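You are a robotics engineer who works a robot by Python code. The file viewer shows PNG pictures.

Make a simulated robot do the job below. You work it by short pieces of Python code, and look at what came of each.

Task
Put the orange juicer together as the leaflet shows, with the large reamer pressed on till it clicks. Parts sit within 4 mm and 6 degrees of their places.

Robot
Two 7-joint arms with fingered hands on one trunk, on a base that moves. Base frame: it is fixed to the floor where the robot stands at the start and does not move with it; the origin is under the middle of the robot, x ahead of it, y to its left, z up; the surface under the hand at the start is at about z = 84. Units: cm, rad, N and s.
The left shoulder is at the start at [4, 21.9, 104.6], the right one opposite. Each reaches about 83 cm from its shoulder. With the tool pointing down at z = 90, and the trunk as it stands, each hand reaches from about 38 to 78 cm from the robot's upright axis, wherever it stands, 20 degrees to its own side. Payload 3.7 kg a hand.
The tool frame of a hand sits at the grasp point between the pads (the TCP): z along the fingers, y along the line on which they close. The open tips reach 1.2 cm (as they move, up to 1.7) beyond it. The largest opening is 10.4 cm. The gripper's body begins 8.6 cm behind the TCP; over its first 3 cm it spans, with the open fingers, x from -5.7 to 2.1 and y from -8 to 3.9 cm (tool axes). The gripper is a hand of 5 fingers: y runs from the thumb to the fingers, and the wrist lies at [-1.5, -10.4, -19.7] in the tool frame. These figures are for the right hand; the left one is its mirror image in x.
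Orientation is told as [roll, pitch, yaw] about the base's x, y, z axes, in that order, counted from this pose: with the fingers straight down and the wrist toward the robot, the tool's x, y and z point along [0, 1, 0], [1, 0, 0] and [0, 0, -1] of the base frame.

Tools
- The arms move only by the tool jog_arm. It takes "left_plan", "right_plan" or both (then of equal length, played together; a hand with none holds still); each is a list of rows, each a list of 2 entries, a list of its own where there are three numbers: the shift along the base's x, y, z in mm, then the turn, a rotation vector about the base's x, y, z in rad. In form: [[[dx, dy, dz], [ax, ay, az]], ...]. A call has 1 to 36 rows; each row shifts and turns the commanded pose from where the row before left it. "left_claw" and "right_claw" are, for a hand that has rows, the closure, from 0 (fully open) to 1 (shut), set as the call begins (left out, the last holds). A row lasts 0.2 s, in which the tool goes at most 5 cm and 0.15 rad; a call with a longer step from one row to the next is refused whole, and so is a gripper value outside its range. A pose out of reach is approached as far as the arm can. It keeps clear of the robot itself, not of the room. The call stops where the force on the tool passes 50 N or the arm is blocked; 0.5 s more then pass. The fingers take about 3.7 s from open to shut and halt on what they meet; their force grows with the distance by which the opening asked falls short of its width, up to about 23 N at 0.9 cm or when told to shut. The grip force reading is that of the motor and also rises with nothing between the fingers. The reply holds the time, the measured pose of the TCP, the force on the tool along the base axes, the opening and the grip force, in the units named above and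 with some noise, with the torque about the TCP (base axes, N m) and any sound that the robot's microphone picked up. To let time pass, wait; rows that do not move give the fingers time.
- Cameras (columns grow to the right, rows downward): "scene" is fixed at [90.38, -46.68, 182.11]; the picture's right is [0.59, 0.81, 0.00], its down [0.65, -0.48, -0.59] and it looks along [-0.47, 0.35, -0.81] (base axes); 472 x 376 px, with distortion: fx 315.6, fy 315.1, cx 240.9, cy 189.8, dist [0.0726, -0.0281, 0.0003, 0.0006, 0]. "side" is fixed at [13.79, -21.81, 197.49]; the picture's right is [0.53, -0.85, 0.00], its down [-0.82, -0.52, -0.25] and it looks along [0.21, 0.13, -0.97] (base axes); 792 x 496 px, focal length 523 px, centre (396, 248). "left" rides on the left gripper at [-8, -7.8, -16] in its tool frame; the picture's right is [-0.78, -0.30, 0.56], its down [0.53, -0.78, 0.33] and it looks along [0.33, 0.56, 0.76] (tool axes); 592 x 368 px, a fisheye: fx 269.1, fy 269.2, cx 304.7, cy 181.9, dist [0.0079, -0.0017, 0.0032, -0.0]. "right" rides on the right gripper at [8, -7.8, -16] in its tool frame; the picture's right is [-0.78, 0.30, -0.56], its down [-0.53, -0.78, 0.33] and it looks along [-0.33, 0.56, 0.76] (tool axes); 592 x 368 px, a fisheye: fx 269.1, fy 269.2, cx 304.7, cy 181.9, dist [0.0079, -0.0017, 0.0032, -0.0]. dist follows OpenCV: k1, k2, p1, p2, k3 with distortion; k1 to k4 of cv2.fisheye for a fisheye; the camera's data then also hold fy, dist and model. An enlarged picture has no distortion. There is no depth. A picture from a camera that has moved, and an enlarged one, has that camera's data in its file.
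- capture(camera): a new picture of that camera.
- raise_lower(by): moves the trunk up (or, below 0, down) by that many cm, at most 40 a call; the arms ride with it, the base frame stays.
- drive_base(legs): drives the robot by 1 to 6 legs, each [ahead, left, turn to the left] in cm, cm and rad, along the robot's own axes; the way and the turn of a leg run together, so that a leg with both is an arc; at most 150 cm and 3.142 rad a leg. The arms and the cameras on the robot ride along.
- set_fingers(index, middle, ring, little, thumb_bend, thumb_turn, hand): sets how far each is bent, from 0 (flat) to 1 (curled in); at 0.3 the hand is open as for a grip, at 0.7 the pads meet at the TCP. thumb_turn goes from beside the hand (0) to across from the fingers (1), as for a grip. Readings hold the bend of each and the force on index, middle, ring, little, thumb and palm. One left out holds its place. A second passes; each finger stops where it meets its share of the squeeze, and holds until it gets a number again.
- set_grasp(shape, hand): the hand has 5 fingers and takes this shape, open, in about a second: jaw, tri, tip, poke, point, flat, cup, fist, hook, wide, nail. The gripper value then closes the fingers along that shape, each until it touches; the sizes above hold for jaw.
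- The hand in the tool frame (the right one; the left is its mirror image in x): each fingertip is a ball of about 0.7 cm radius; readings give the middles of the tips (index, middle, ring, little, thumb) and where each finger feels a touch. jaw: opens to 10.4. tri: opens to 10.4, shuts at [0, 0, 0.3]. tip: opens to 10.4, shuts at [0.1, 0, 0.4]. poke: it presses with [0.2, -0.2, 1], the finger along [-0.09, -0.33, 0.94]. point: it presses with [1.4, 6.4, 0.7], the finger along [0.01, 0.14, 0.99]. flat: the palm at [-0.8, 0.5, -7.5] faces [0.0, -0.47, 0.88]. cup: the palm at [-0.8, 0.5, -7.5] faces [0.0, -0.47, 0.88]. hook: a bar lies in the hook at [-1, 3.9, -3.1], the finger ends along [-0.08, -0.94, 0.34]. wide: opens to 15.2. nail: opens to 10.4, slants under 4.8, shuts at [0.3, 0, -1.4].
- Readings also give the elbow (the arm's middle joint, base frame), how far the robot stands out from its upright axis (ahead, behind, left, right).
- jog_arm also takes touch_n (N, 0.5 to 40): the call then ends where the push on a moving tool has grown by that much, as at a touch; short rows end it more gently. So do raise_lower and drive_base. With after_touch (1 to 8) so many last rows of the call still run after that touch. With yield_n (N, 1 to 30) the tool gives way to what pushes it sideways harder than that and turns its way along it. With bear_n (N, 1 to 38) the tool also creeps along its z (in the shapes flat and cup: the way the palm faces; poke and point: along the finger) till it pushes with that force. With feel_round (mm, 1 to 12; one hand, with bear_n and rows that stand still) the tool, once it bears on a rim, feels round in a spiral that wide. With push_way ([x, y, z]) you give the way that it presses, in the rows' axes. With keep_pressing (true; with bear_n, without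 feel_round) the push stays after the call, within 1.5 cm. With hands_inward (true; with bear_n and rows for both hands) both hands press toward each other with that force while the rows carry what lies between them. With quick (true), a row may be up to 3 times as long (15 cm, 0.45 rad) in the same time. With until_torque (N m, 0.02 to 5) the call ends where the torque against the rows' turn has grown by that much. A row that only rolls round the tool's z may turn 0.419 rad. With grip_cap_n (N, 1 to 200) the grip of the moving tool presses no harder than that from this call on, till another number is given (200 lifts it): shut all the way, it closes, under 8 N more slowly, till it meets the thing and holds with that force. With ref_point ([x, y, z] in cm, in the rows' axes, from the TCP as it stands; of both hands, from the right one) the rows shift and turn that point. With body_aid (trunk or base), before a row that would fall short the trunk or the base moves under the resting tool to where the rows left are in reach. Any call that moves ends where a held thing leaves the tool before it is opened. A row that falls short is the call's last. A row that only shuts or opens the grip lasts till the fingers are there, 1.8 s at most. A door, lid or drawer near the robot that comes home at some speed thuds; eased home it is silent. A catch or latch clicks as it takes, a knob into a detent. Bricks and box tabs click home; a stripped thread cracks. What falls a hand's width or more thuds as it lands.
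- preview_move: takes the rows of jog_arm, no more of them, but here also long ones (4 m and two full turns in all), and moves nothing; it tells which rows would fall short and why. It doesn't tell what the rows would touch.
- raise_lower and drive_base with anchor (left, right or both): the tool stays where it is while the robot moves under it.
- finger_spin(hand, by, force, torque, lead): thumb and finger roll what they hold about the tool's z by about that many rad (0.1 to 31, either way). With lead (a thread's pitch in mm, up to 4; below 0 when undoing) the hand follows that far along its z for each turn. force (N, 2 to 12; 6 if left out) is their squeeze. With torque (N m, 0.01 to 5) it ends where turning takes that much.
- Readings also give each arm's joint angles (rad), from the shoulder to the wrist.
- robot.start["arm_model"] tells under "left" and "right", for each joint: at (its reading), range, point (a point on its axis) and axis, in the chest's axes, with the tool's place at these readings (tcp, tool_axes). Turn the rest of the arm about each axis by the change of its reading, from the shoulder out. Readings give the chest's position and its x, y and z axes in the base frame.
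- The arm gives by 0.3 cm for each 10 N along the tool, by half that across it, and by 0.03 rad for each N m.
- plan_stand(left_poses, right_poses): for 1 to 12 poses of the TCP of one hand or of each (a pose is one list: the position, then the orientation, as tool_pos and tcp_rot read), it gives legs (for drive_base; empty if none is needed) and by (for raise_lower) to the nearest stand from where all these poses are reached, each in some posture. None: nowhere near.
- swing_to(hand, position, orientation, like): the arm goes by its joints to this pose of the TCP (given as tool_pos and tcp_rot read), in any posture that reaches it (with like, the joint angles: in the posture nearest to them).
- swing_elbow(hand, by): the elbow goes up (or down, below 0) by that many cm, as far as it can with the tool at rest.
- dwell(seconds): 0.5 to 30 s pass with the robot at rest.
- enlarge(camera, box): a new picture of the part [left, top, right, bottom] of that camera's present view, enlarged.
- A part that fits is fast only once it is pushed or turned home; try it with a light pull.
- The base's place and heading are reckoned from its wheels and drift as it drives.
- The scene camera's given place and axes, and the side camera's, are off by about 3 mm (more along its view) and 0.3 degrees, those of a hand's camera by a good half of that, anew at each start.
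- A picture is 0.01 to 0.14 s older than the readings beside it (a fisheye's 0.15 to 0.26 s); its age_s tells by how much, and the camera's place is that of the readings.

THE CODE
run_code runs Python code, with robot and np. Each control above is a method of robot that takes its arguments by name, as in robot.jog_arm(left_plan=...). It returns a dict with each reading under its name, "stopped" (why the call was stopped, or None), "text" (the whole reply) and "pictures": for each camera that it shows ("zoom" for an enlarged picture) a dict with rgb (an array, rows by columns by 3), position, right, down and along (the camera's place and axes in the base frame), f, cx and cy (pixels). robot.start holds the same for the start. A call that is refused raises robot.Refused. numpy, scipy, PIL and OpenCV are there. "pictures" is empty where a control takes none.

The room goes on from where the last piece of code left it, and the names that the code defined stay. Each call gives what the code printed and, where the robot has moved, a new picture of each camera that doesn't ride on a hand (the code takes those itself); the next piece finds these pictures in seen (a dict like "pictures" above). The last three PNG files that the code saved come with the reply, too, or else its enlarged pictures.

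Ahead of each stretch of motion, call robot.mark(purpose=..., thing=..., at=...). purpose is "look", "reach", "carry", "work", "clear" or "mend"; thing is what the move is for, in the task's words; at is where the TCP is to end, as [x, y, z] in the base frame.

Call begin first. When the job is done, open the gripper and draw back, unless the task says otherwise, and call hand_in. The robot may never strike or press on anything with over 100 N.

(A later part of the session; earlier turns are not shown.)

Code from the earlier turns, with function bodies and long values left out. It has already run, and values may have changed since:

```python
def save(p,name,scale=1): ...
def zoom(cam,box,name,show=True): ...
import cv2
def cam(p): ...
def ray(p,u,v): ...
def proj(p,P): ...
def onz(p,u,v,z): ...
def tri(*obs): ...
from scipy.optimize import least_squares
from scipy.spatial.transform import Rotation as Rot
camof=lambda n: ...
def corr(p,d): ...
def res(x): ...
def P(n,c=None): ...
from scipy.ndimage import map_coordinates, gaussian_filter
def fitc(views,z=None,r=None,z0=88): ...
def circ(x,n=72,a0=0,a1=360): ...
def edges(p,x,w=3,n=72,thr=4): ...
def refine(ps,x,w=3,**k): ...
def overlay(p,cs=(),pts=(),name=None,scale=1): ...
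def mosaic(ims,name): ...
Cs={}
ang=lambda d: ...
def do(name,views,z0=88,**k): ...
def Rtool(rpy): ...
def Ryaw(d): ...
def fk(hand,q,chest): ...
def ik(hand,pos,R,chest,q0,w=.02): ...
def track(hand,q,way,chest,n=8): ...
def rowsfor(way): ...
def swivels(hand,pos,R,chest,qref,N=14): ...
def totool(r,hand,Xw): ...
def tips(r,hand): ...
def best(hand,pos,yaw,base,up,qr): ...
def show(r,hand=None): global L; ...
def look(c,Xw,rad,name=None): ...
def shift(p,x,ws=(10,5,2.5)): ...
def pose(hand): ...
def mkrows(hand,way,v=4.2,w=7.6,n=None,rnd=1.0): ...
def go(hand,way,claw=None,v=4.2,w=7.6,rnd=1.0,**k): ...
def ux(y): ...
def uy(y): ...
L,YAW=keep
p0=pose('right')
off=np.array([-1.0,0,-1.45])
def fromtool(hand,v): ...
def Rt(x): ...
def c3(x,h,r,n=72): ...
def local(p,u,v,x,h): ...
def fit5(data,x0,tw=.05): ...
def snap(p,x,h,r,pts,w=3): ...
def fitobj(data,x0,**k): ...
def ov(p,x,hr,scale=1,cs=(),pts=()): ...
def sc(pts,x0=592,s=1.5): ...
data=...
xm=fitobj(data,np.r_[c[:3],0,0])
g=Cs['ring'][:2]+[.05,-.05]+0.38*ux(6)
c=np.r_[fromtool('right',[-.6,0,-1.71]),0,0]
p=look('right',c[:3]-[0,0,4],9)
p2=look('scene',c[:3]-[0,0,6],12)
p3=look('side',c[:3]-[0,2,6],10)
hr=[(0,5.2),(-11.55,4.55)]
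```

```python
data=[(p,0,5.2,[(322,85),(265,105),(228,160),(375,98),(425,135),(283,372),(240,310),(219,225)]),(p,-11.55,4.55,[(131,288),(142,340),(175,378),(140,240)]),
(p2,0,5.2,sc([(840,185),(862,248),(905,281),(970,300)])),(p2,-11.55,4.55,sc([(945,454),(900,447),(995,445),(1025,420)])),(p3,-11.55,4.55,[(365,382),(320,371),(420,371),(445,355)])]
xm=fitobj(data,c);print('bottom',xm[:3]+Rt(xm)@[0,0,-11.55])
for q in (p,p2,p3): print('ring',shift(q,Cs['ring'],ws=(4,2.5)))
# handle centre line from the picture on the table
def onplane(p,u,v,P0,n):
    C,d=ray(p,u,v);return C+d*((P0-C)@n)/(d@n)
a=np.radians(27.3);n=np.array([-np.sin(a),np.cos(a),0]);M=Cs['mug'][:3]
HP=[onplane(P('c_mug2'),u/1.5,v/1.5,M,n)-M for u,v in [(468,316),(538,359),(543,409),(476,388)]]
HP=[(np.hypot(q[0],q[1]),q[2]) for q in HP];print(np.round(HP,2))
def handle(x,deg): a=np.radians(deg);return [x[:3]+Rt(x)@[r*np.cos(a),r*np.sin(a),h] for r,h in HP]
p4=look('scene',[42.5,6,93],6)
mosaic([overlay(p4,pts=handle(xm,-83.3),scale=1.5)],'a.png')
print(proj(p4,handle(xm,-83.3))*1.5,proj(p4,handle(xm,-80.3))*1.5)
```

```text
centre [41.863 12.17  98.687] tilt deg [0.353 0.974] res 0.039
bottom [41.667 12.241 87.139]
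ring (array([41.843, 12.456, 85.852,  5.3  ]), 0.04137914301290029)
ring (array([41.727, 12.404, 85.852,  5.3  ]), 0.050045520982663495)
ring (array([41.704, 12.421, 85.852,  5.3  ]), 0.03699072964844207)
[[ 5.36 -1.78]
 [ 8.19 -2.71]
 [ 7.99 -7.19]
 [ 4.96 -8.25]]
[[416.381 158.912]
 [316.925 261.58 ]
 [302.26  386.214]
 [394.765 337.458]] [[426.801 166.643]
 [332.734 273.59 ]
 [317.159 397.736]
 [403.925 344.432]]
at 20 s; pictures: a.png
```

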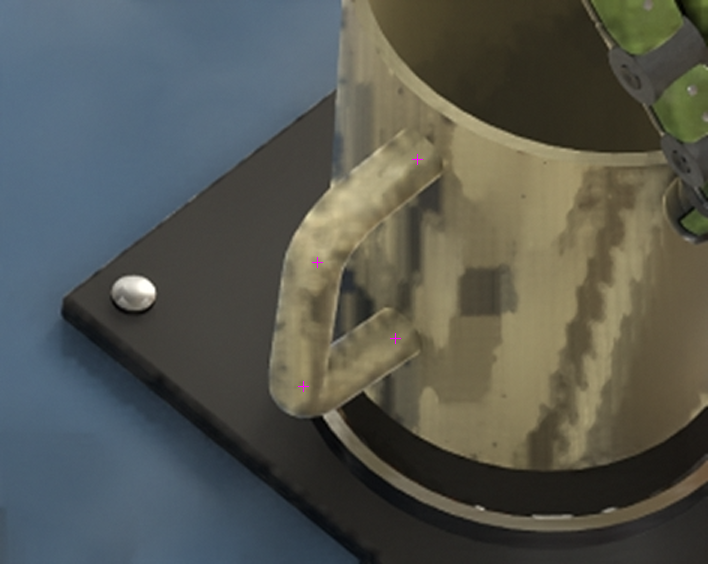

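```python
Z3=[0,0,0]
r=robot.jog_arm(right_plan=[[[.4,1.0,-4],Z3],[[.3,.8,-5],Z3],[[0,0,-5],Z3],[[0,0,-4],Z3],[[0,0,-3],Z3],[[0,0,-2],Z3],[[0,0,-2],Z3],[[0,0,-2],Z3]],touch_n=3);show(r,'right')
c=np.r_[Cs['ring'][:2],96.5,0,0]
p=look('right',c[:3]-[0,0,4],9);p2=look('scene',c[:3]-[0,0,6],12)
mosaic([ov(p,c,hr),ov(p2,c,hr,1.5)],'a.png')
```

```text
t 22.0 stopped stopped in row 7 (right hand): the force on the tool changed by as much as was asked; the commanded pose now lies on the row's line, as far along as the tool got
   right_tool_pos: [41.83, 13.18, 95.05]
   right_tcp_rot: [-0.002, 0.004, 0.107]
   right_contact_force: [0.4, -0.1, -1.0]
   right_torque: [0.01, -0.01, 0.01]
   right_grip_width: 9.86
   right_finger_force: 21.9
   right_shape: fingers
   right_bend: [0.36, 0.33, 0.37, 0.12, 0.36, 1.0]
   right_finger forces: [10.1, 4.4, 8.0, 0.0, 22.2, 0.0]
   right_fingertips: [[0.77, 5.27, 0.12], [-1.2, 5.57, 0.11], [-3.06, 5.01, -0.14], [-4.37, 6.91, -2.79], [-1.53, -5.77, -0.03]]
   right_touch: [[0.63, 4.9, 0.05], [-1.12, 5.02, 0.1], [-2.69, 4.76, -0.04], -, [-1.26, -5.07, -1.24]]
   right_joint angles: [1.482, 0.086, -1.684, 1.981, 0.833, -1.717, 1.895]
   right_elbow: [42.48, -17.07, 117.54]
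   right joints allow a turn about the tool's z of: [1.396, -4.363]
   robot x, y, heading: [4.15, 1.34, 0.122]
   chest position: [4.65, 1.54, 120.38]
   stopped in row 7 (right hand): the force on the tool changed by as much as was asked; the commanded pose now lies on the row's line, as far along as the tool got
at 22 s; pictures: scene, side, a.png
```

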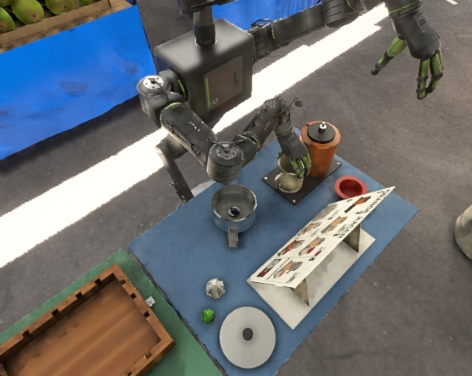

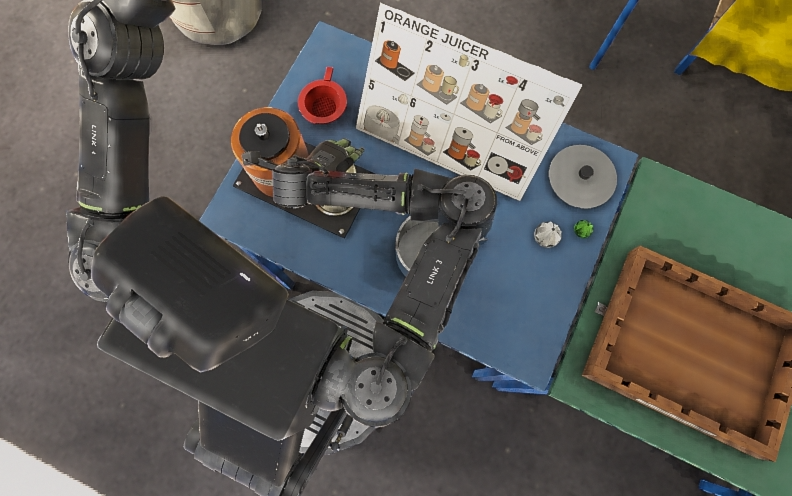

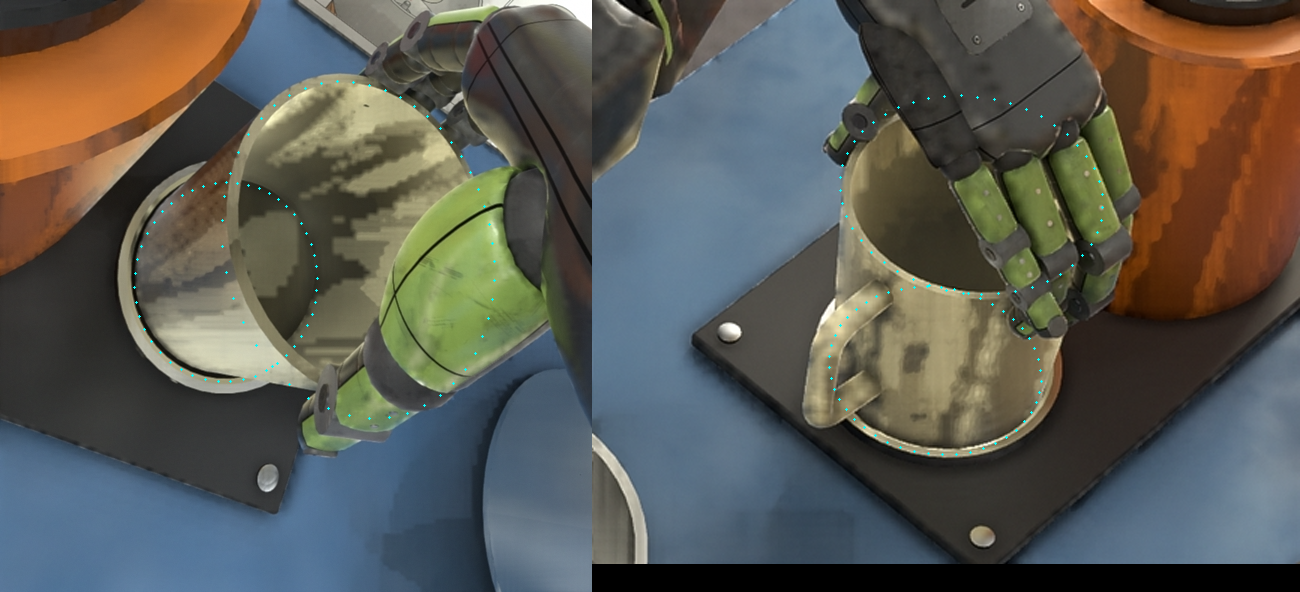

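```python
robot.mark(purpose='clear',thing='mug',at=[41.3,-13,100])
r=robot.set_fingers(index=.24,middle=.24,ring=.24,thumb_bend=.18,hand='right');show(r,'right')
p0=pose('right')
go('right',[[p0[0],p0[1],101,6],[41.5,2,103,30],[41.3,-13,100,110]])
c=np.r_[Cs['ring'][:2],96.5,5.2]
p2=look('scene',c[:3]-[0,2,4],11);p3=look('side',c[:3]-[0,2,4],10)
x,e=refine([p2,p3],c,4);print(x,e);x2,e=refine([p2,p3],np.r_[c[:3],4.85],3);print(x2,e)
mosaic([overlay(p3,[x],handle(np.r_[x[:3],0,0],-83.3)),overlay(p2,[x],handle(np.r_[x[:3],0,0],-83.3),scale=1.3)],'a.png')
```

```text
t 23.3 stopped None
   right_tool_pos: [41.84, 13.16, 95.06]
   right_tcp_rot: [0.0, 0.004, 0.107]
   right_contact_force: [-0.4, -0.4, 0.2]
   right_mean force: [-0.08, -0.02, -0.33]
   right_torque: [0.01, -0.01, 0.01]
   right_grip_width: 11.47
   right_finger_force: 0.1
   right_shape: fingers
   right_bend: [0.3, 0.24, 0.25, 0.12, 0.22, 1.0]
   right_finger forces: [0.1, 0.0, 0.1, 0.0, 0.0, 0.1]
   right_fingertips: [[0.72, 6.1, 0.11], [-1.16, 6.98, 0.24], [-2.81, 6.87, -0.31], [-4.31, 6.88, -2.94], [-1.44, -6.66, -0.29]]
   right_joint angles: [1.48, 0.087, -1.682, 1.981, 0.833, -1.716, 1.895]
   right_elbow: [42.48, -17.07, 117.54]
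   robot x, y, heading: [4.15, 1.34, 0.122]
   chest position: [4.61, 1.53, 120.38]
t 28.0 stopped None
   right_tool_pos: [41.25, -13.1, 99.95]
   right_tcp_rot: [0.005, 0.0, 1.918]
   right_contact_force: [-0.1, 0.4, -0.1]
   right_torque: [0.04, -0.01, 0.01]
   right_grip_width: 12.14
   right_finger_force: 0.1
   right_shape: fingers
   right_bend: [0.24, 0.24, 0.24, 0.12, 0.19, 1.0]
   right_finger forces: [0.0, 0.0, 0.0, 0.1, 0.0, 0.0]
   right_fingertips: [[0.73, 6.67, -0.06], [-1.16, 6.98, 0.24], [-2.81, 6.87, -0.31], [-4.31, 6.88, -2.94], [-1.44, -6.66, -0.29]]
   right_joint angles: [1.412, 1.15, -1.414, 2.047, 2.044, -1.229, -0.988]
   right_elbow: [28.8, -45.99, 118.88]
   right joints allow a turn about the tool's z of: [1.222, -2.618]
   robot x, y, heading: [4.15, 1.34, 0.122]
   chest position: [4.54, 1.3, 120.78]
[41.808 12.347 96.523  5.193] 0.016898974260642522
[41.811 12.347 96.517  4.849] 0.01842824426766279
at 28 s; pictures: scene, side, a.png
```

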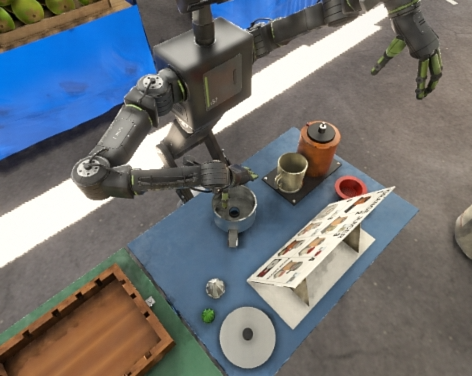

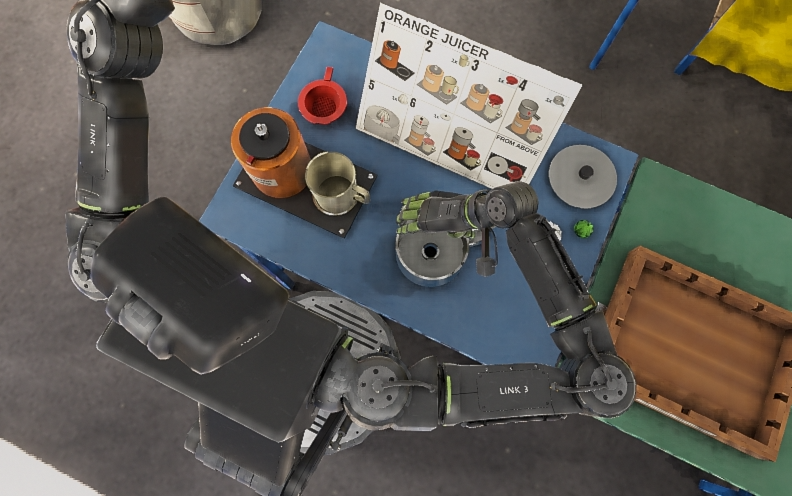

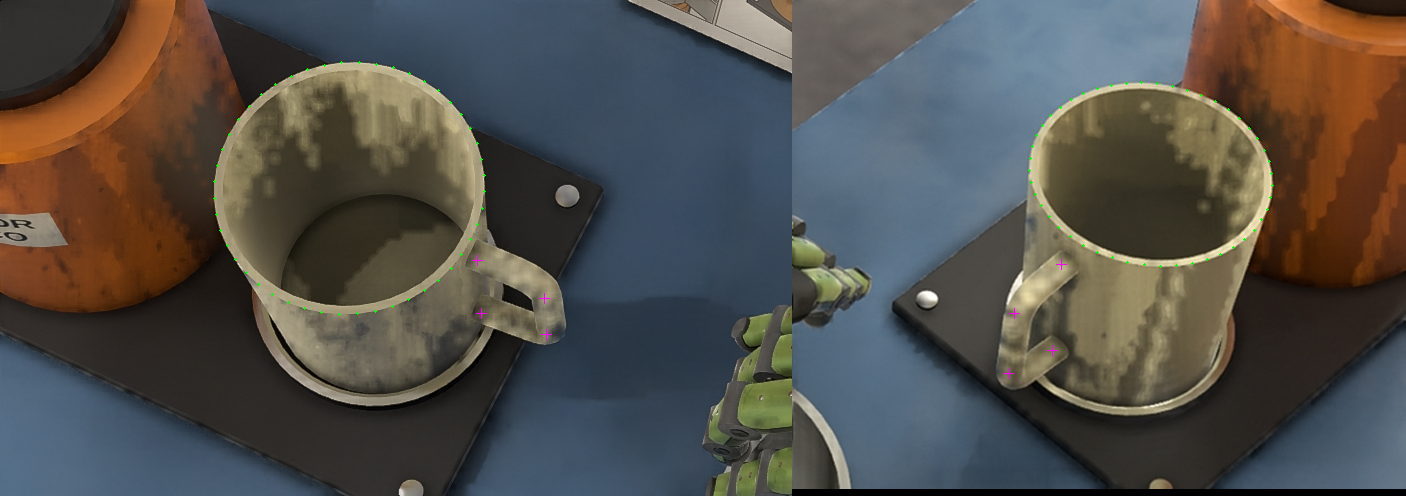

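```python
Cs['mug']=x
g=Cs['str'][:2]+[.05,-.1]-0.5*ux(60)
robot.mark(purpose='reach',thing='strainer',at=[*g,86.8])
r=robot.set_grasp(shape='wide',hand='left');L=r
go('left',[[*g,101,60],[*g,94,60]],claw=.1)
def clearance(hand,pos,yaw):
    Rb=np.array(L['chest axes']).T;ch=np.array(L['chest position'])
    q,e=ik(hand,Rb.T@(np.array(pos)-ch),Rb.T@Ryaw(yaw),np.zeros(3),np.array(L[hand+'_joint angles']),.3)
    pts=fk(hand,q,np.zeros(3))[2]@Rb.T+ch;s=np.linspace(0,1,50)[:,None];seg=pts[3]*(1-s)+pts[5]*s
    return q.round(2),pts[3].round(1),pts[5].round(1),np.linalg.norm(seg-[40.1,26.3,106.3],axis=1).min()
print(L['chest axes']);print(clearance('left',[*g,94],60));print(clearance('left',[*g,86.8],60))
p=look('left',Cs['str'],8);p2=look('scene',[48,22,105],22)
print(shift(p,Cs['str']),shift(p,Cs['str_in']))
mosaic([overlay(p,[Cs['str']]),overlay(p2,scale=1.5)],'a.png')
```

```text
t 32.0 stopped None
   left_tool_pos: [59.0, 26.96, 94.21]
   left_tcp_rot: [0.002, -0.001, 1.047]
   left_contact_force: [0.3, 0.2, -0.2]
   left_torque: [-0.01, 0.02, 0.0]
   left_grip_width: 13.95
   left_finger_force: 0.1
   left_shape: wide
   left_bend: [0.2, 0.21, 0.19, 0.09, 0.0, 1.0]
   left_finger forces: [0.0, 0.0, 0.0, 0.0, 0.0, 0.0]
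   left_fingertips: [[-0.61, 7.54, -0.73], [1.15, 7.5, -0.56], [2.81, 7.61, -1.05], [4.32, 7.26, -3.15], [0.02, -7.61, -0.84]]
   left_joint angles: [1.527, 0.485, -1.728, 1.506, -2.194, 1.649, -1.157]
   left_elbow: [32.75, 39.78, 119.44]
   left joints allow a turn about the tool's z of: [1.571, -1.396]
   robot x, y, heading: [4.15, 1.34, 0.122]
   chest position: [4.55, 1.33, 120.78]
[[0.9927, 0.1209, -0.0026], [-0.1209, 0.9927, 0.0008], [0.0027, -0.0005, 1.0]]
(array([ 1.52,  0.48, -1.73,  1.49, -2.2 ,  1.64, -1.16]), array([ 32.9,  39.8, 119.1]), array([ 52.5,  18.6, 113.7]), np.float64(10.608458920532668))
(array([ 1.4 ,  0.44, -1.78,  1.4 , -2.28,  1.53, -1.11]), array([ 33.1,  38.7, 115.5]), array([ 52.5,  18.6, 106.5]), np.float64(5.7600546368885555))
(array([58.706, 26.951, 87.696,  5.689]), 0.032296017920546115) (array([58.79 , 26.994, 87.678,  4.172]), 0.04465684383362561)
at 32 s; pictures: scene, side, a.png
```

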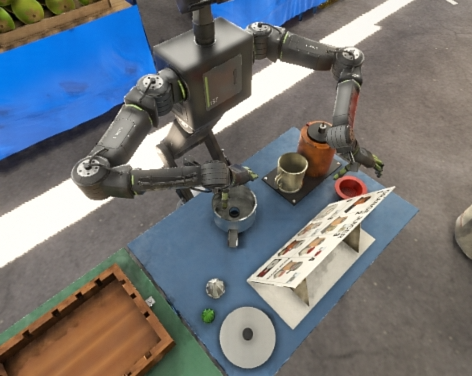

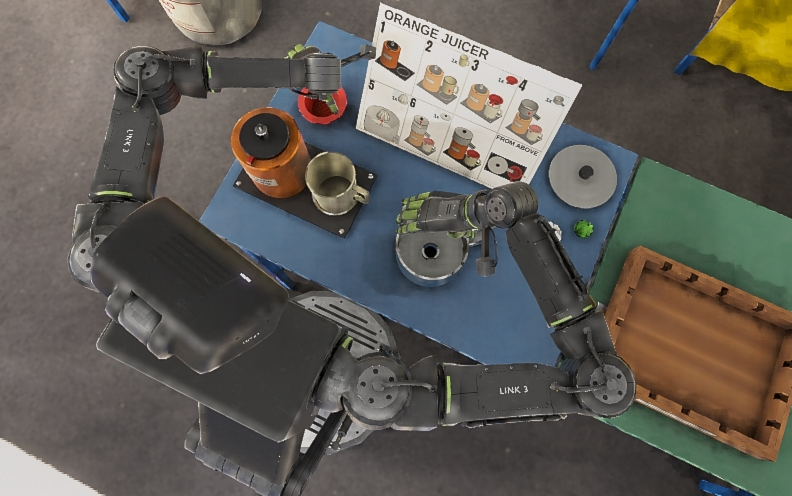

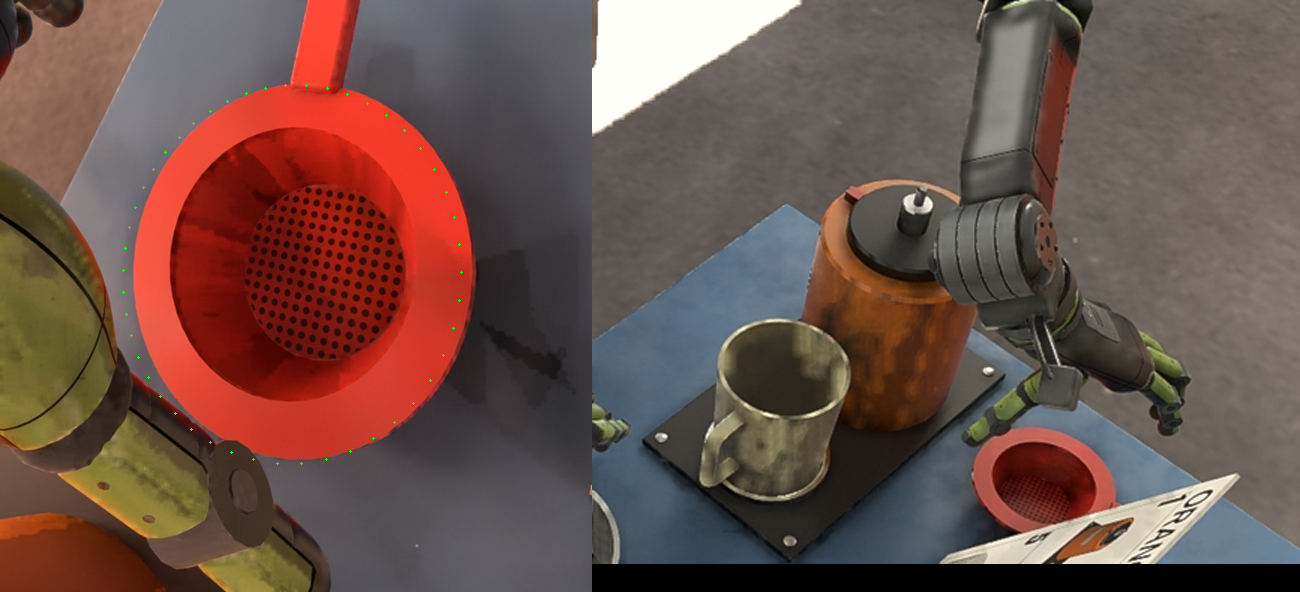

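```python
r=robot.swing_elbow(hand='left',by=8);show(r,'left')
print(clearance('left',[*g,86.8],60))
p=look('left',Cs['str'],8)
print(shift(p,Cs['str'],ws=(14,8,4,2.5)),shift(p,Cs['str_in'],ws=(14,8,4,2.5)))
y,e=shift(p,Cs['str_in'],ws=(14,8,4,2.5));print(refine([p],y,2.5,r=Cs['str_in'][3]))
p2=look('scene',[58,26,92],11);p3=look('side',[58,26,92],11)
print(shift(p2,Cs['str_in'],ws=(4,2.5)))
mosaic([overlay(p3,[Cs['str']],tips(L,'left')),overlay(p2,[Cs['str']],tips(L,'left'),scale=1.5)],'a.png')
```

```text
t 33.3 stopped None
   left_tool_pos: [59.0, 26.92, 94.19]
   left_tcp_rot: [0.0, -0.001, 1.047]
   left_contact_force: [0.3, -0.6, 0.7]
   left_torque: [0.01, 0.0, -0.03]
   left_grip_width: 13.95
   left_finger_force: 0.0
   left_shape: wide
   left_bend: [0.2, 0.21, 0.19, 0.09, 0.0, 1.0]
   left_finger forces: [0.0, 0.1, 0.0, 0.0, 0.0, 0.0]
   left_fingertips: [[-0.61, 7.54, -0.73], [1.15, 7.5, -0.56], [2.81, 7.61, -1.05], [4.32, 7.26, -3.15], [0.02, -7.61, -0.84]]
   left_joint angles: [1.824, 0.38, -2.173, 1.51, -1.89, 1.382, -1.021]
   left_elbow: [33.72, 36.96, 127.15]
   robot x, y, heading: [4.15, 1.34, 0.122]
   chest position: [4.58, 1.34, 120.41]
(array([ 1.67,  0.33, -2.22,  1.41, -1.98,  1.29, -0.96]), array([ 34.9,  36. , 122.3]), array([ 52.5,  18.6, 106.5]), np.float64(8.470502887323374))
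(array([58.711, 27.02 , 87.696,  5.689]), 0.03296392330636584) (array([58.761, 27.082, 87.678,  4.172]), 0.04165160289327311)
(array([58.721, 27.198, 87.452,  4.172]), 0.01147701900758233)
(array([58.533, 27.26 , 87.678,  4.172]), 0.02922015811336776)
at 33 s; pictures: scene, side, a.png
```

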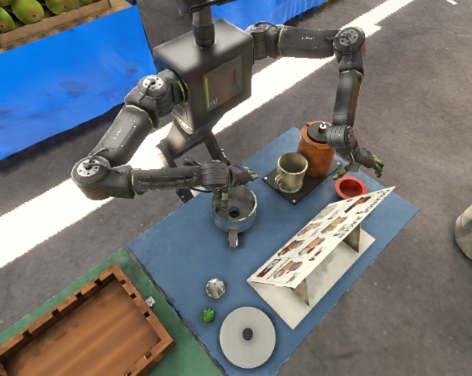

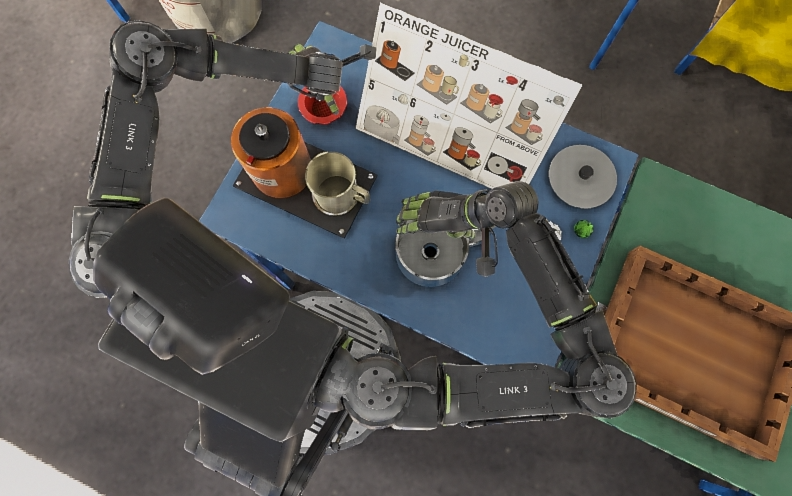

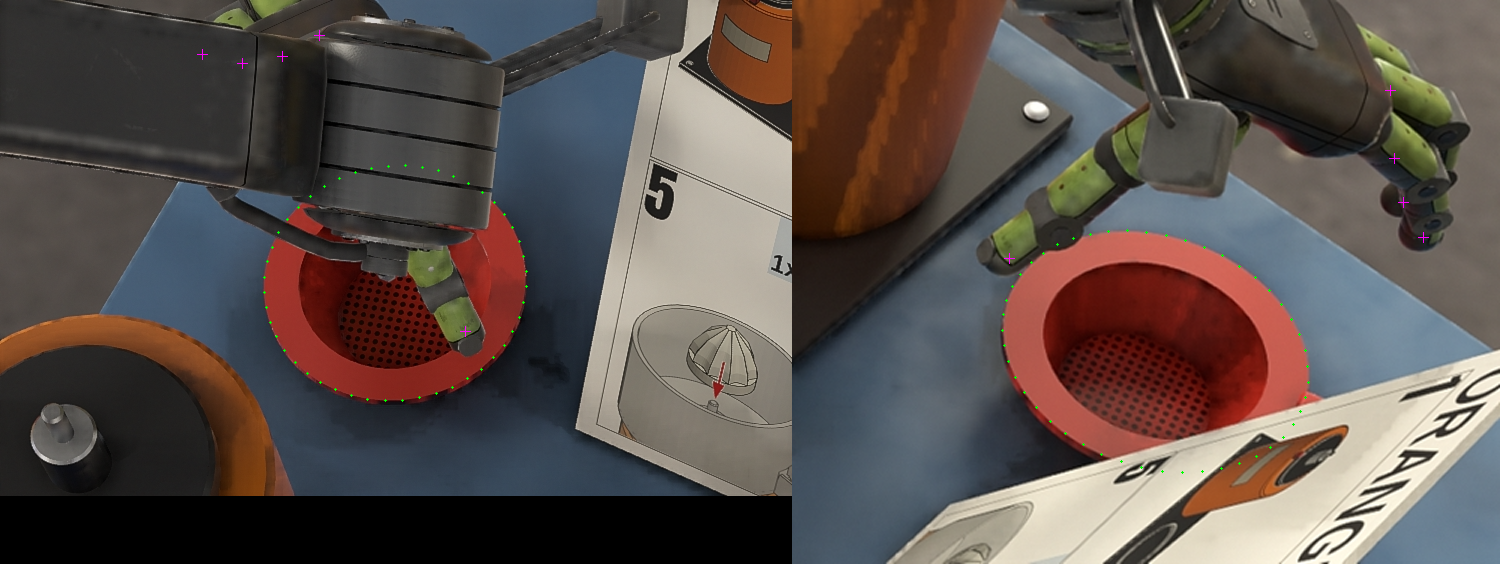

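```python
g=np.array([58.65,27.2])-0.5*ux(60)
go('left',[[*g,86.8,60]],claw=.15,v=2.5,rnd=.8)
p=look('left',Cs['str'],8);y,e=shift(p,Cs['str_in'],ws=(14,8,4,2.5));y,e=refine([p],y,2.5,r=Cs['str_in'][3]);t=totool(L,'left',y[:3]);print(y,e,t)
if L['stopped'] is None and np.linalg.norm(t-[.5,0,-.75])<.5:
    r=robot.jog_arm(left_plan=[[Z3,Z3]]*3,left_claw=.34,grip_cap_n=9);show(r,'left')
p=look('left',Cs['str'],9);p2=look('scene',[58,26,90],11)
mosaic([overlay(p,[Cs['str']],tips(L,'left')),overlay(p2,[Cs['str']],tips(L,'left'),scale=1.5)],'a.png')
```

```text
t 35.5 stopped None
   left_tool_pos: [59.05, 26.94, 86.76]
   left_tcp_rot: [0.002, -0.001, 1.047]
   left_contact_force: [0.2, -0.5, -0.1]
   left_torque: [-0.03, 0.01, 0.01]
   left_grip_width: 12.86
   left_finger_force: 0.0
   left_shape: wide
   left_bend: [0.23, 0.23, 0.22, 0.14, 0.0, 1.0]
   left_finger forces: [0.1, 0.1, 0.0, 0.1, 0.0, 0.1]
   left_fingertips: [[-0.58, 7.08, -0.52], [1.08, 7.21, -0.46], [2.63, 7.21, -0.84], [4.27, 6.84, -2.77], [-0.03, -7.14, -0.62]]
   left_joint angles: [1.649, 0.354, -2.169, 1.422, -2.014, 1.326, -0.97]
   left_elbow: [34.59, 36.72, 121.77]
   left joints allow a turn about the tool's z of: [1.396, -1.222]
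   robot x, y, heading: [4.15, 1.34, 0.122]
   chest position: [4.64, 1.29, 120.37]
[58.567 27.132 87.489  4.172] 0.011721588628993695 [ 0.516 -0.074 -0.728]
t 36.9 stopped None
   left_tool_pos: [59.12, 27.03, 86.82]
   left_tcp_rot: [0.0, 0.001, 1.047]
   left_contact_force: [0.5, 0.0, 3.5]
   left_mean force: [-0.13, -0.15, 1.66]
   left_torque: [-0.03, 0.03, 0.05]
   left_grip_width: 10.63
   left_finger_force: 8.7
   left_shape: wide
   left_bend: [0.28, 0.29, 0.32, 0.33, 0.33, 0.97]
   left_finger forces: [6.5, 2.5, 2.0, 0.1, 10.0, 0.0]
   left_fingertips: [[-0.58, 6.11, 0.19], [1.13, 6.01, 0.28], [2.78, 5.67, 0.0], [4.26, 5.48, -1.75], [0.01, -6.34, 0.0]]
   left_touch: [[-0.62, 5.4, -0.54], [1.04, 5.61, -0.1], [2.73, 5.17, -0.08], -, [0.06, -5.58, -0.48]]
   left_joint angles: [1.651, 0.356, -2.168, 1.422, -2.011, 1.326, -0.972]
   left_elbow: [34.37, 36.62, 121.6]
   left joints allow a turn about the tool's z of: [1.396, -1.222]
   robot x, y, heading: [4.15, 1.34, 0.122]
   chest position: [4.6, 1.28, 120.37]
at 37 s; pictures: scene, side, a.png
```

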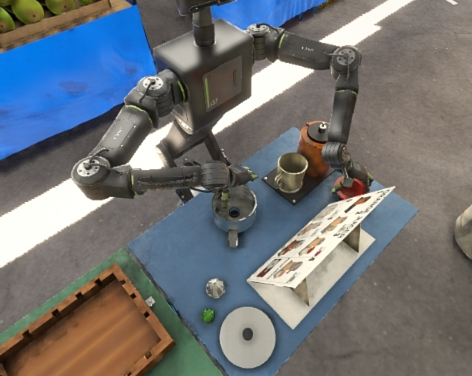

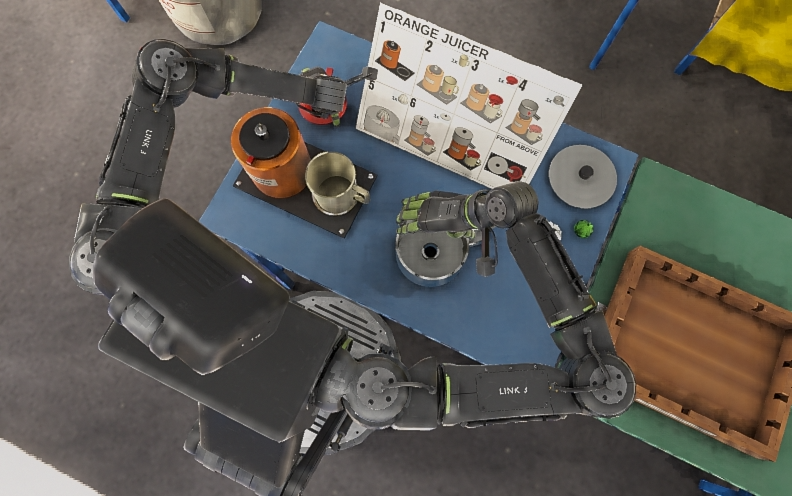

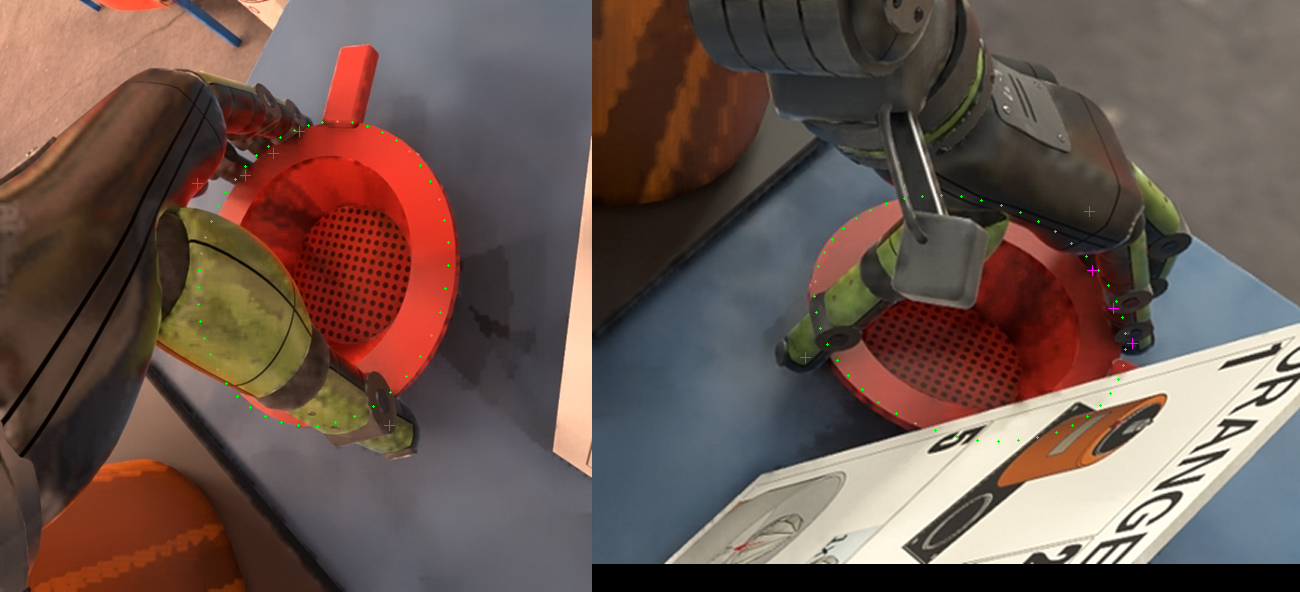

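```python
robot.mark(purpose='carry',thing='strainer',at=[41.4,12.7,96.1])
p0=pose('left')
go('left',[[p0[0],p0[1],92,60],[58,25,103,82]],v=3.0)
c=np.r_[fromtool('left',[.5,-.1,-.7]),0,0]
p=look('left',c[:3],10);p2=look('scene',c[:3],12)
hs=[(0,5.69),(0,4.172),(-3.13,2.88)]
mosaic([ov(p,c,hs),ov(p2,c,hs,1.5)],'a.png')
```

```text
t 38.0 stopped stopped in row 4 (left hand): the held thing left the tool; the commanded pose is now the measured one
   left_tool_pos: [58.52, 26.5, 94.34]
   left_tcp_rot: [0.0, 0.0, 1.138]
   left_contact_force: [-0.1, 0.1, 0.2]
   left_torque: [0.02, 0.0, 0.0]
   left_grip_width: 9.66
   left_finger_force: 0.0
   left_shape: wide
   left_bend: [0.31, 0.32, 0.31, 0.33, 0.33, 0.97]
   left_finger forces: [0.0, 0.1, 0.0, 0.1, 0.0, 0.0]
   left_fingertips: [[-0.57, 5.7, 0.24], [1.13, 5.66, 0.4], [2.81, 5.81, -0.05], [4.26, 5.48, -1.75], [0.0, -5.79, 0.09]]
   left_joint angles: [1.784, 0.377, -2.103, 1.487, -1.892, 1.478, -0.969]
   left_elbow: [34.07, 37.22, 125.57]
   left joints allow a turn about the tool's z of: [1.396, -1.396]
   robot x, y, heading: [4.15, 1.34, 0.122]
   chest position: [4.61, 1.26, 120.37]
   stopped in row 4 (left hand): the held thing left the tool; the commanded pose is now the measured one
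at 38 s; pictures: scene, side, a.png
```

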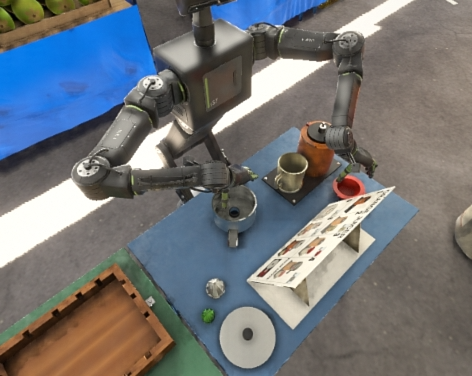

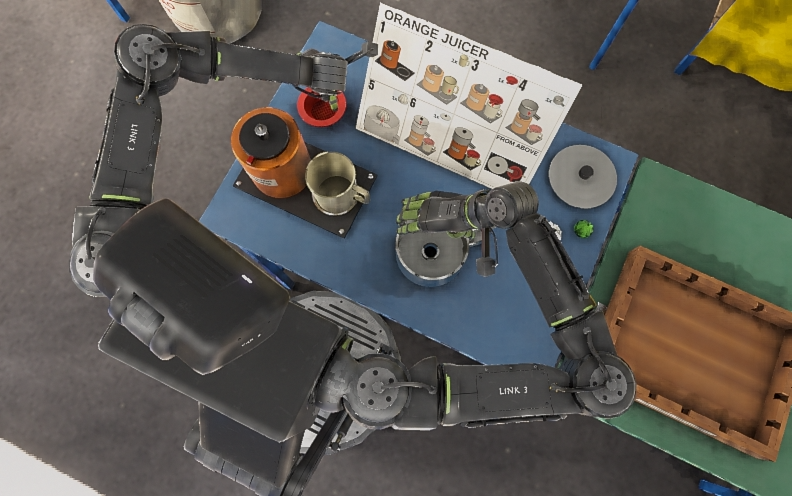

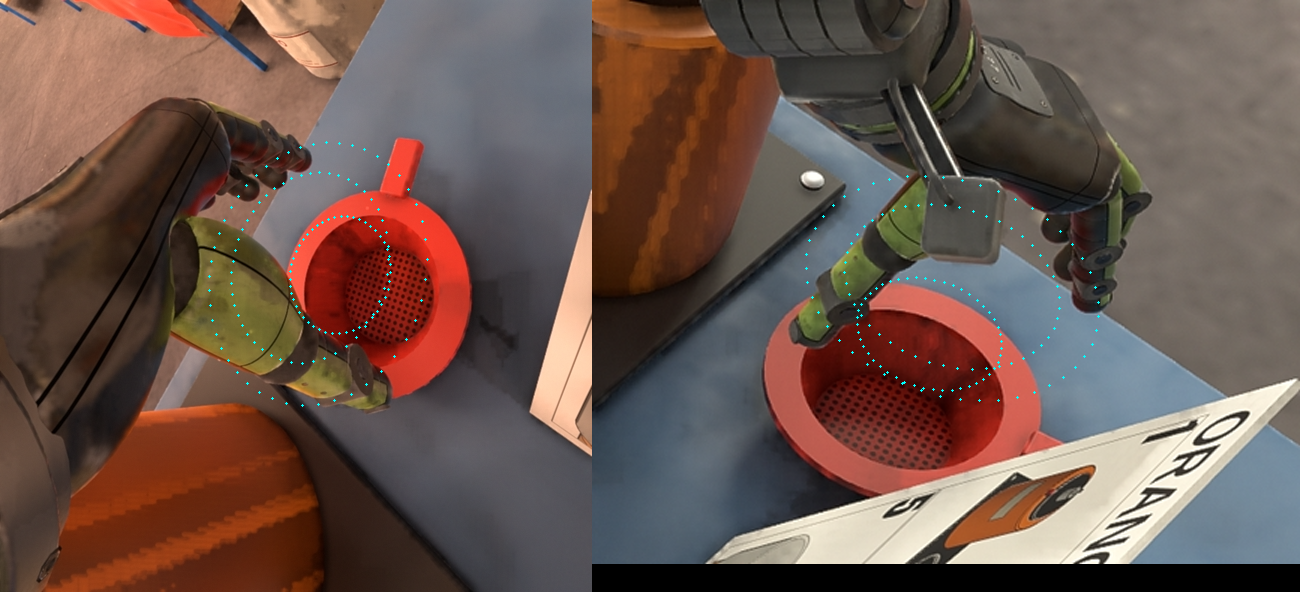

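```python
import time
time.sleep(1.5)
p=look('left',[57.5,26.8,87.5],10);p2=look('scene',[57.5,26.8,87.5],9);p3=look('side',[57.5,26.8,87.5],9)
mosaic([overlay(p,[Cs['str_in']]),overlay(p2,[Cs['str_in']],scale=1.5)],'a.png');mosaic([overlay(p3,[Cs['str_in']])],'b.png')
p4=look('scene',tips(L,'left')[0]+[0,0,2],5);p5=look('scene',tips(L,'left')[4]+[0,0,2],5)
mosaic([overlay(p4,pts=tips(L,'left'),scale=1.4),overlay(p5,pts=tips(L,'left'),scale=1.4)],'c.png')
```

```text
at 38 s; pictures: a.png, b.png, c.png
```

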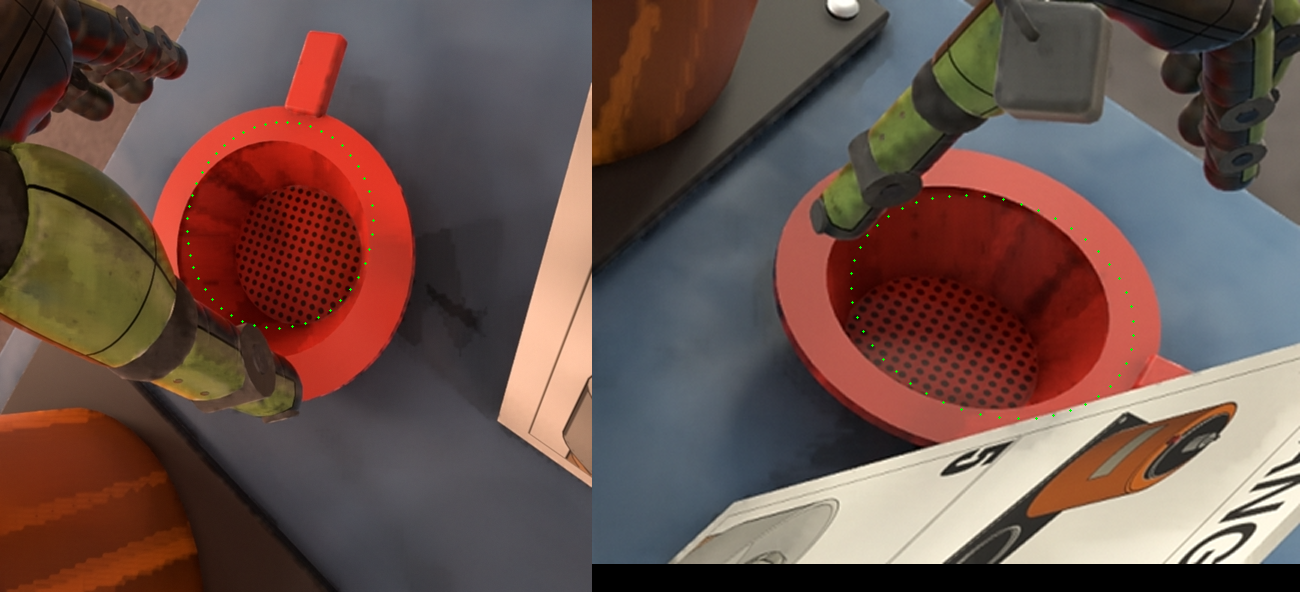

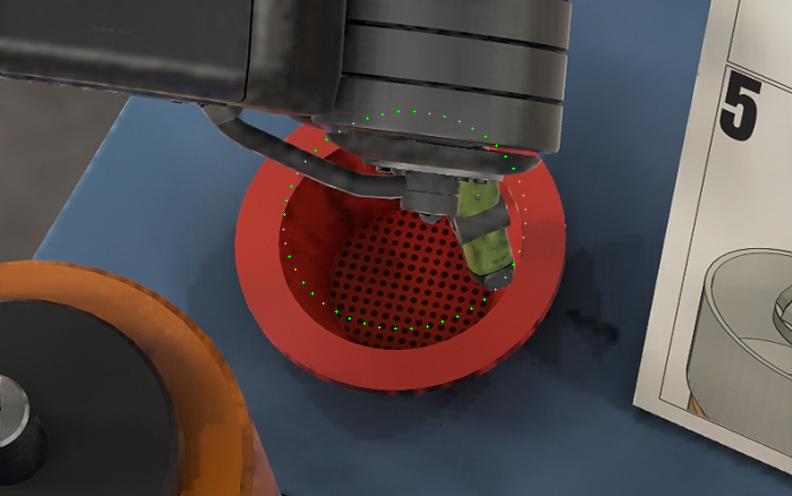

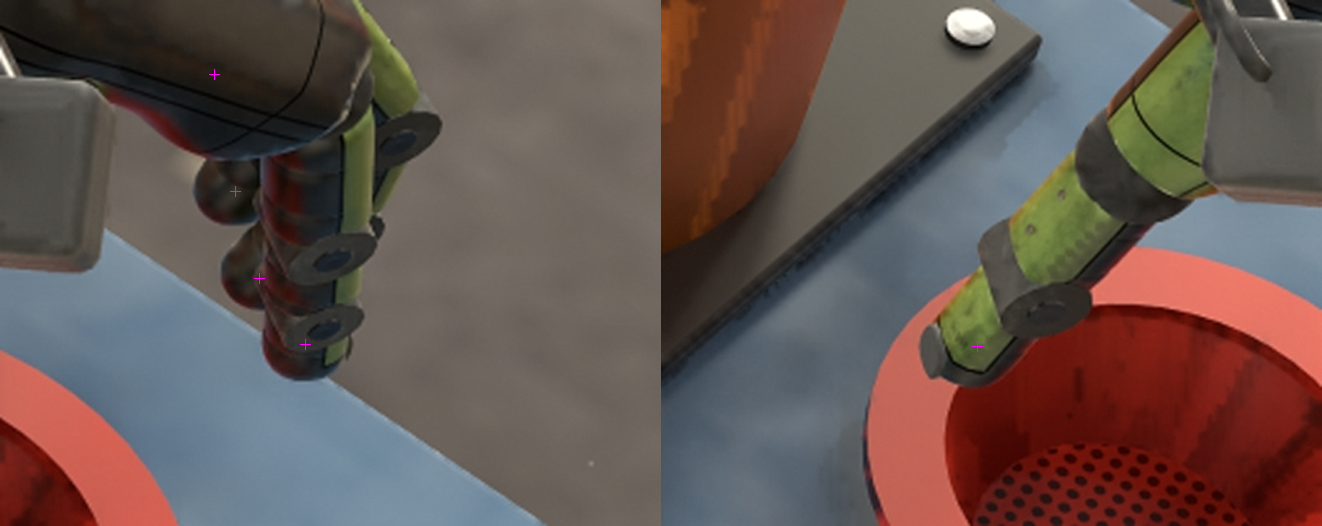

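```python
y=Cs['str_in']+[-.6,-.4,0,0]
y,e=refine([p2,p3],y,8);y,e=refine([p2,p3],y,2.5);print(y,e);Cs['str_in2']=y
yl,e=shift(p,y,ws=(8,4,2.5));yl,e=refine([p],yl,2.5,r=4.172);print(yl,e)
q=[onz(p,*u,yl[2]+.2) for u in [(307,31),(343,36)]];print('tab',ang((q[0]+q[1])/2-yl[:3]))
T=tips(L,'right')
a=look('scene',T[4]+[0,0,2],6);b=look('right',T[4]+[0,0,2],5);c=look('left',T[4]+[0,0,2],8);d=look('left',L['right_tool_pos'],14)
mosaic([overlay(i,pts=T) for i in (a,b) if i is not None],'a.png')
if d is not None: mosaic([overlay(i,pts=T) for i in (c,d) if i is not None],'b.png')
e=look('right',L['left_tool_pos'],14)
if e is not None: mosaic([overlay(e,pts=tips(L,'left'))],'c.png')
```

```text
[57.799 26.977 87.624  4.181] 0.018963236419894246
[57.635 27.032 87.779  4.172] 0.03416754012730828
tab 20.862001135704677
not in view left [ 171.476 -114.042]
not in view left [ 195.118 -165.872]
at 38 s; pictures: a.png, c.png
```

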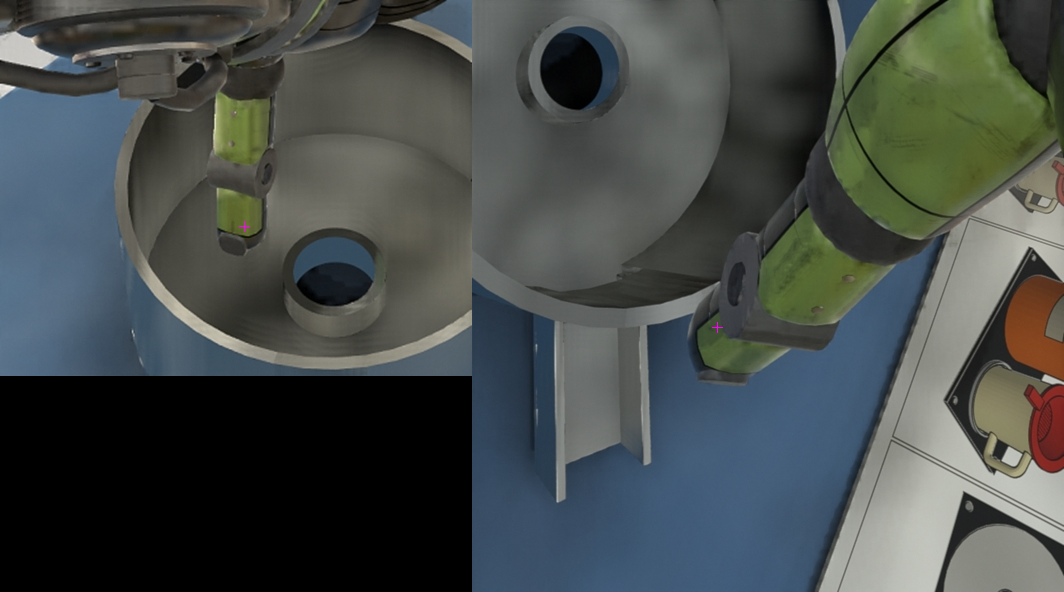

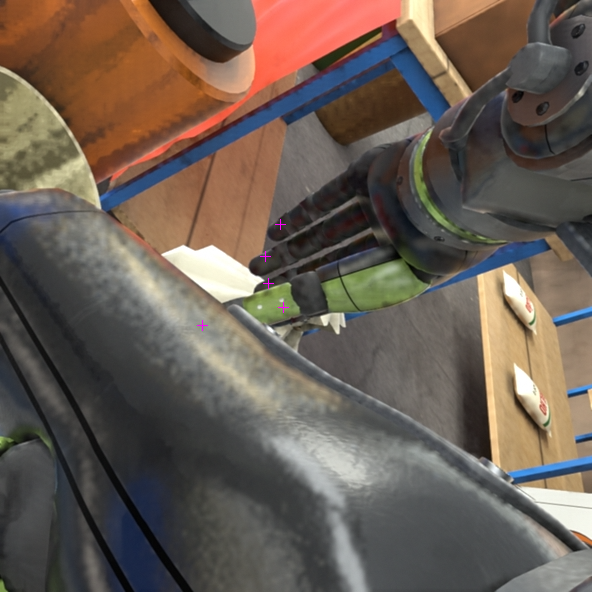

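```python
p=look('left',Cs['str_in2'],8);p2=look('scene',Cs['str_in2'],9);p3=look('side',Cs['str_in2'],9)
y,e=refine([p2,p3],Cs['str_in2'],5);y,e=refine([p2,p3],y,2.5);print(y,e);Cs['str_in2']=y
yl,e=shift(p,y,ws=(10,4,2.5));yl,e=refine([p],yl,2.5,r=4.172);print(yl,e)
g=y[:2]+[.08,-.08]-0.8*ux(61)
robot.mark(purpose='mend',thing='strainer',at=[*g,86.1])
go('left',[[*g,90.5,61],[*g,86.1,61]],claw=.12,v=1.1,rnd=.8)
p=look('left',y,8);yl,e=shift(p,y,ws=(14,8,4,2.5));yl,e=refine([p],yl,2.5,r=4.172);t=totool(L,'left',yl[:3]);print(yl,e,t)
if L['stopped'] is None and np.linalg.norm(t-[.8,0,-1.4])<.5:
    r=robot.set_fingers(index=.5,middle=.5,ring=.5,thumb_bend=.5,hand='left');show(r,'left')
p=look('left',y,9);p2=look('scene',[58,26,90],11)
mosaic([overlay(p,[yl],tips(L,'left')),overlay(p2,[y],tips(L,'left'),scale=1.5)],'a.png')
```

```text
[57.794 26.975 87.608  4.176] 0.02242149111562539
[57.64  27.079 87.697  4.172] 0.028836973581434475
t 40.4 stopped None
   left_tool_pos: [58.57, 26.65, 86.07]
   left_tcp_rot: [0.001, 0.001, 1.067]
   left_contact_force: [-0.3, -0.5, 0.0]
   left_torque: [-0.01, 0.0, 0.03]
   left_grip_width: 13.25
   left_finger_force: 0.1
   left_shape: wide
   left_bend: [0.21, 0.22, 0.2, 0.13, 0.0, 1.0]
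   left_finger forces: [0.1, 0.1, 0.1, 0.0, 0.1, 0.0]
   left_fingertips: [[-0.59, 7.39, -0.73], [1.18, 7.37, -0.44], [2.87, 7.5, -0.87], [4.26, 6.91, -2.74], [-0.08, -7.35, -0.64]]
   left_joint angles: [1.63, 0.346, -2.161, 1.421, -2.021, 1.342, -0.941]
   left_elbow: [34.7, 36.69, 121.22]
   left joints allow a turn about the tool's z of: [1.396, -1.222]
   robot x, y, heading: [4.15, 1.34, 0.122]
   chest position: [4.64, 1.3, 120.37]
[57.844 26.913 87.478  4.172] 0.022347090207759986 [ 0.764 -0.122 -1.407]
t 41.7 stopped None
   left_tool_pos: [58.65, 26.53, 86.07]
   left_tcp_rot: [0.001, 0.001, 1.067]
   left_contact_force: [0.8, 0.2, 0.5]
   left_mean force: [-0.32, -0.23, 0.14]
   left_torque: [-0.01, 0.01, 0.05]
   left_grip_width: 10.89
   left_finger_force: 6.0
   left_shape: fingers
   left_bend: [0.33, 0.3, 0.3, 0.12, 0.13, 1.0]
   left_finger forces: [1.4, 1.7, 3.2, 0.0, 6.0, 0.1]
   left_fingertips: [[-0.64, 5.85, -0.04], [1.26, 6.02, -0.13], [2.87, 6.08, -0.37], [4.34, 6.88, -2.86], [1.92, -6.21, -0.23]]
   left_touch: [[-0.62, 5.33, -0.93], [1.18, 5.92, -0.94], [2.85, 5.66, -0.9], -, [1.73, -5.4, -1.4]]
   left_joint angles: [1.63, 0.346, -2.161, 1.422, -2.021, 1.344, -0.941]
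   left_elbow: [34.7, 36.69, 121.22]
   robot x, y, heading: [4.15, 1.34, 0.122]
   chest position: [4.64, 1.29, 120.37]
at 42 s; pictures: scene, side, a.png
```

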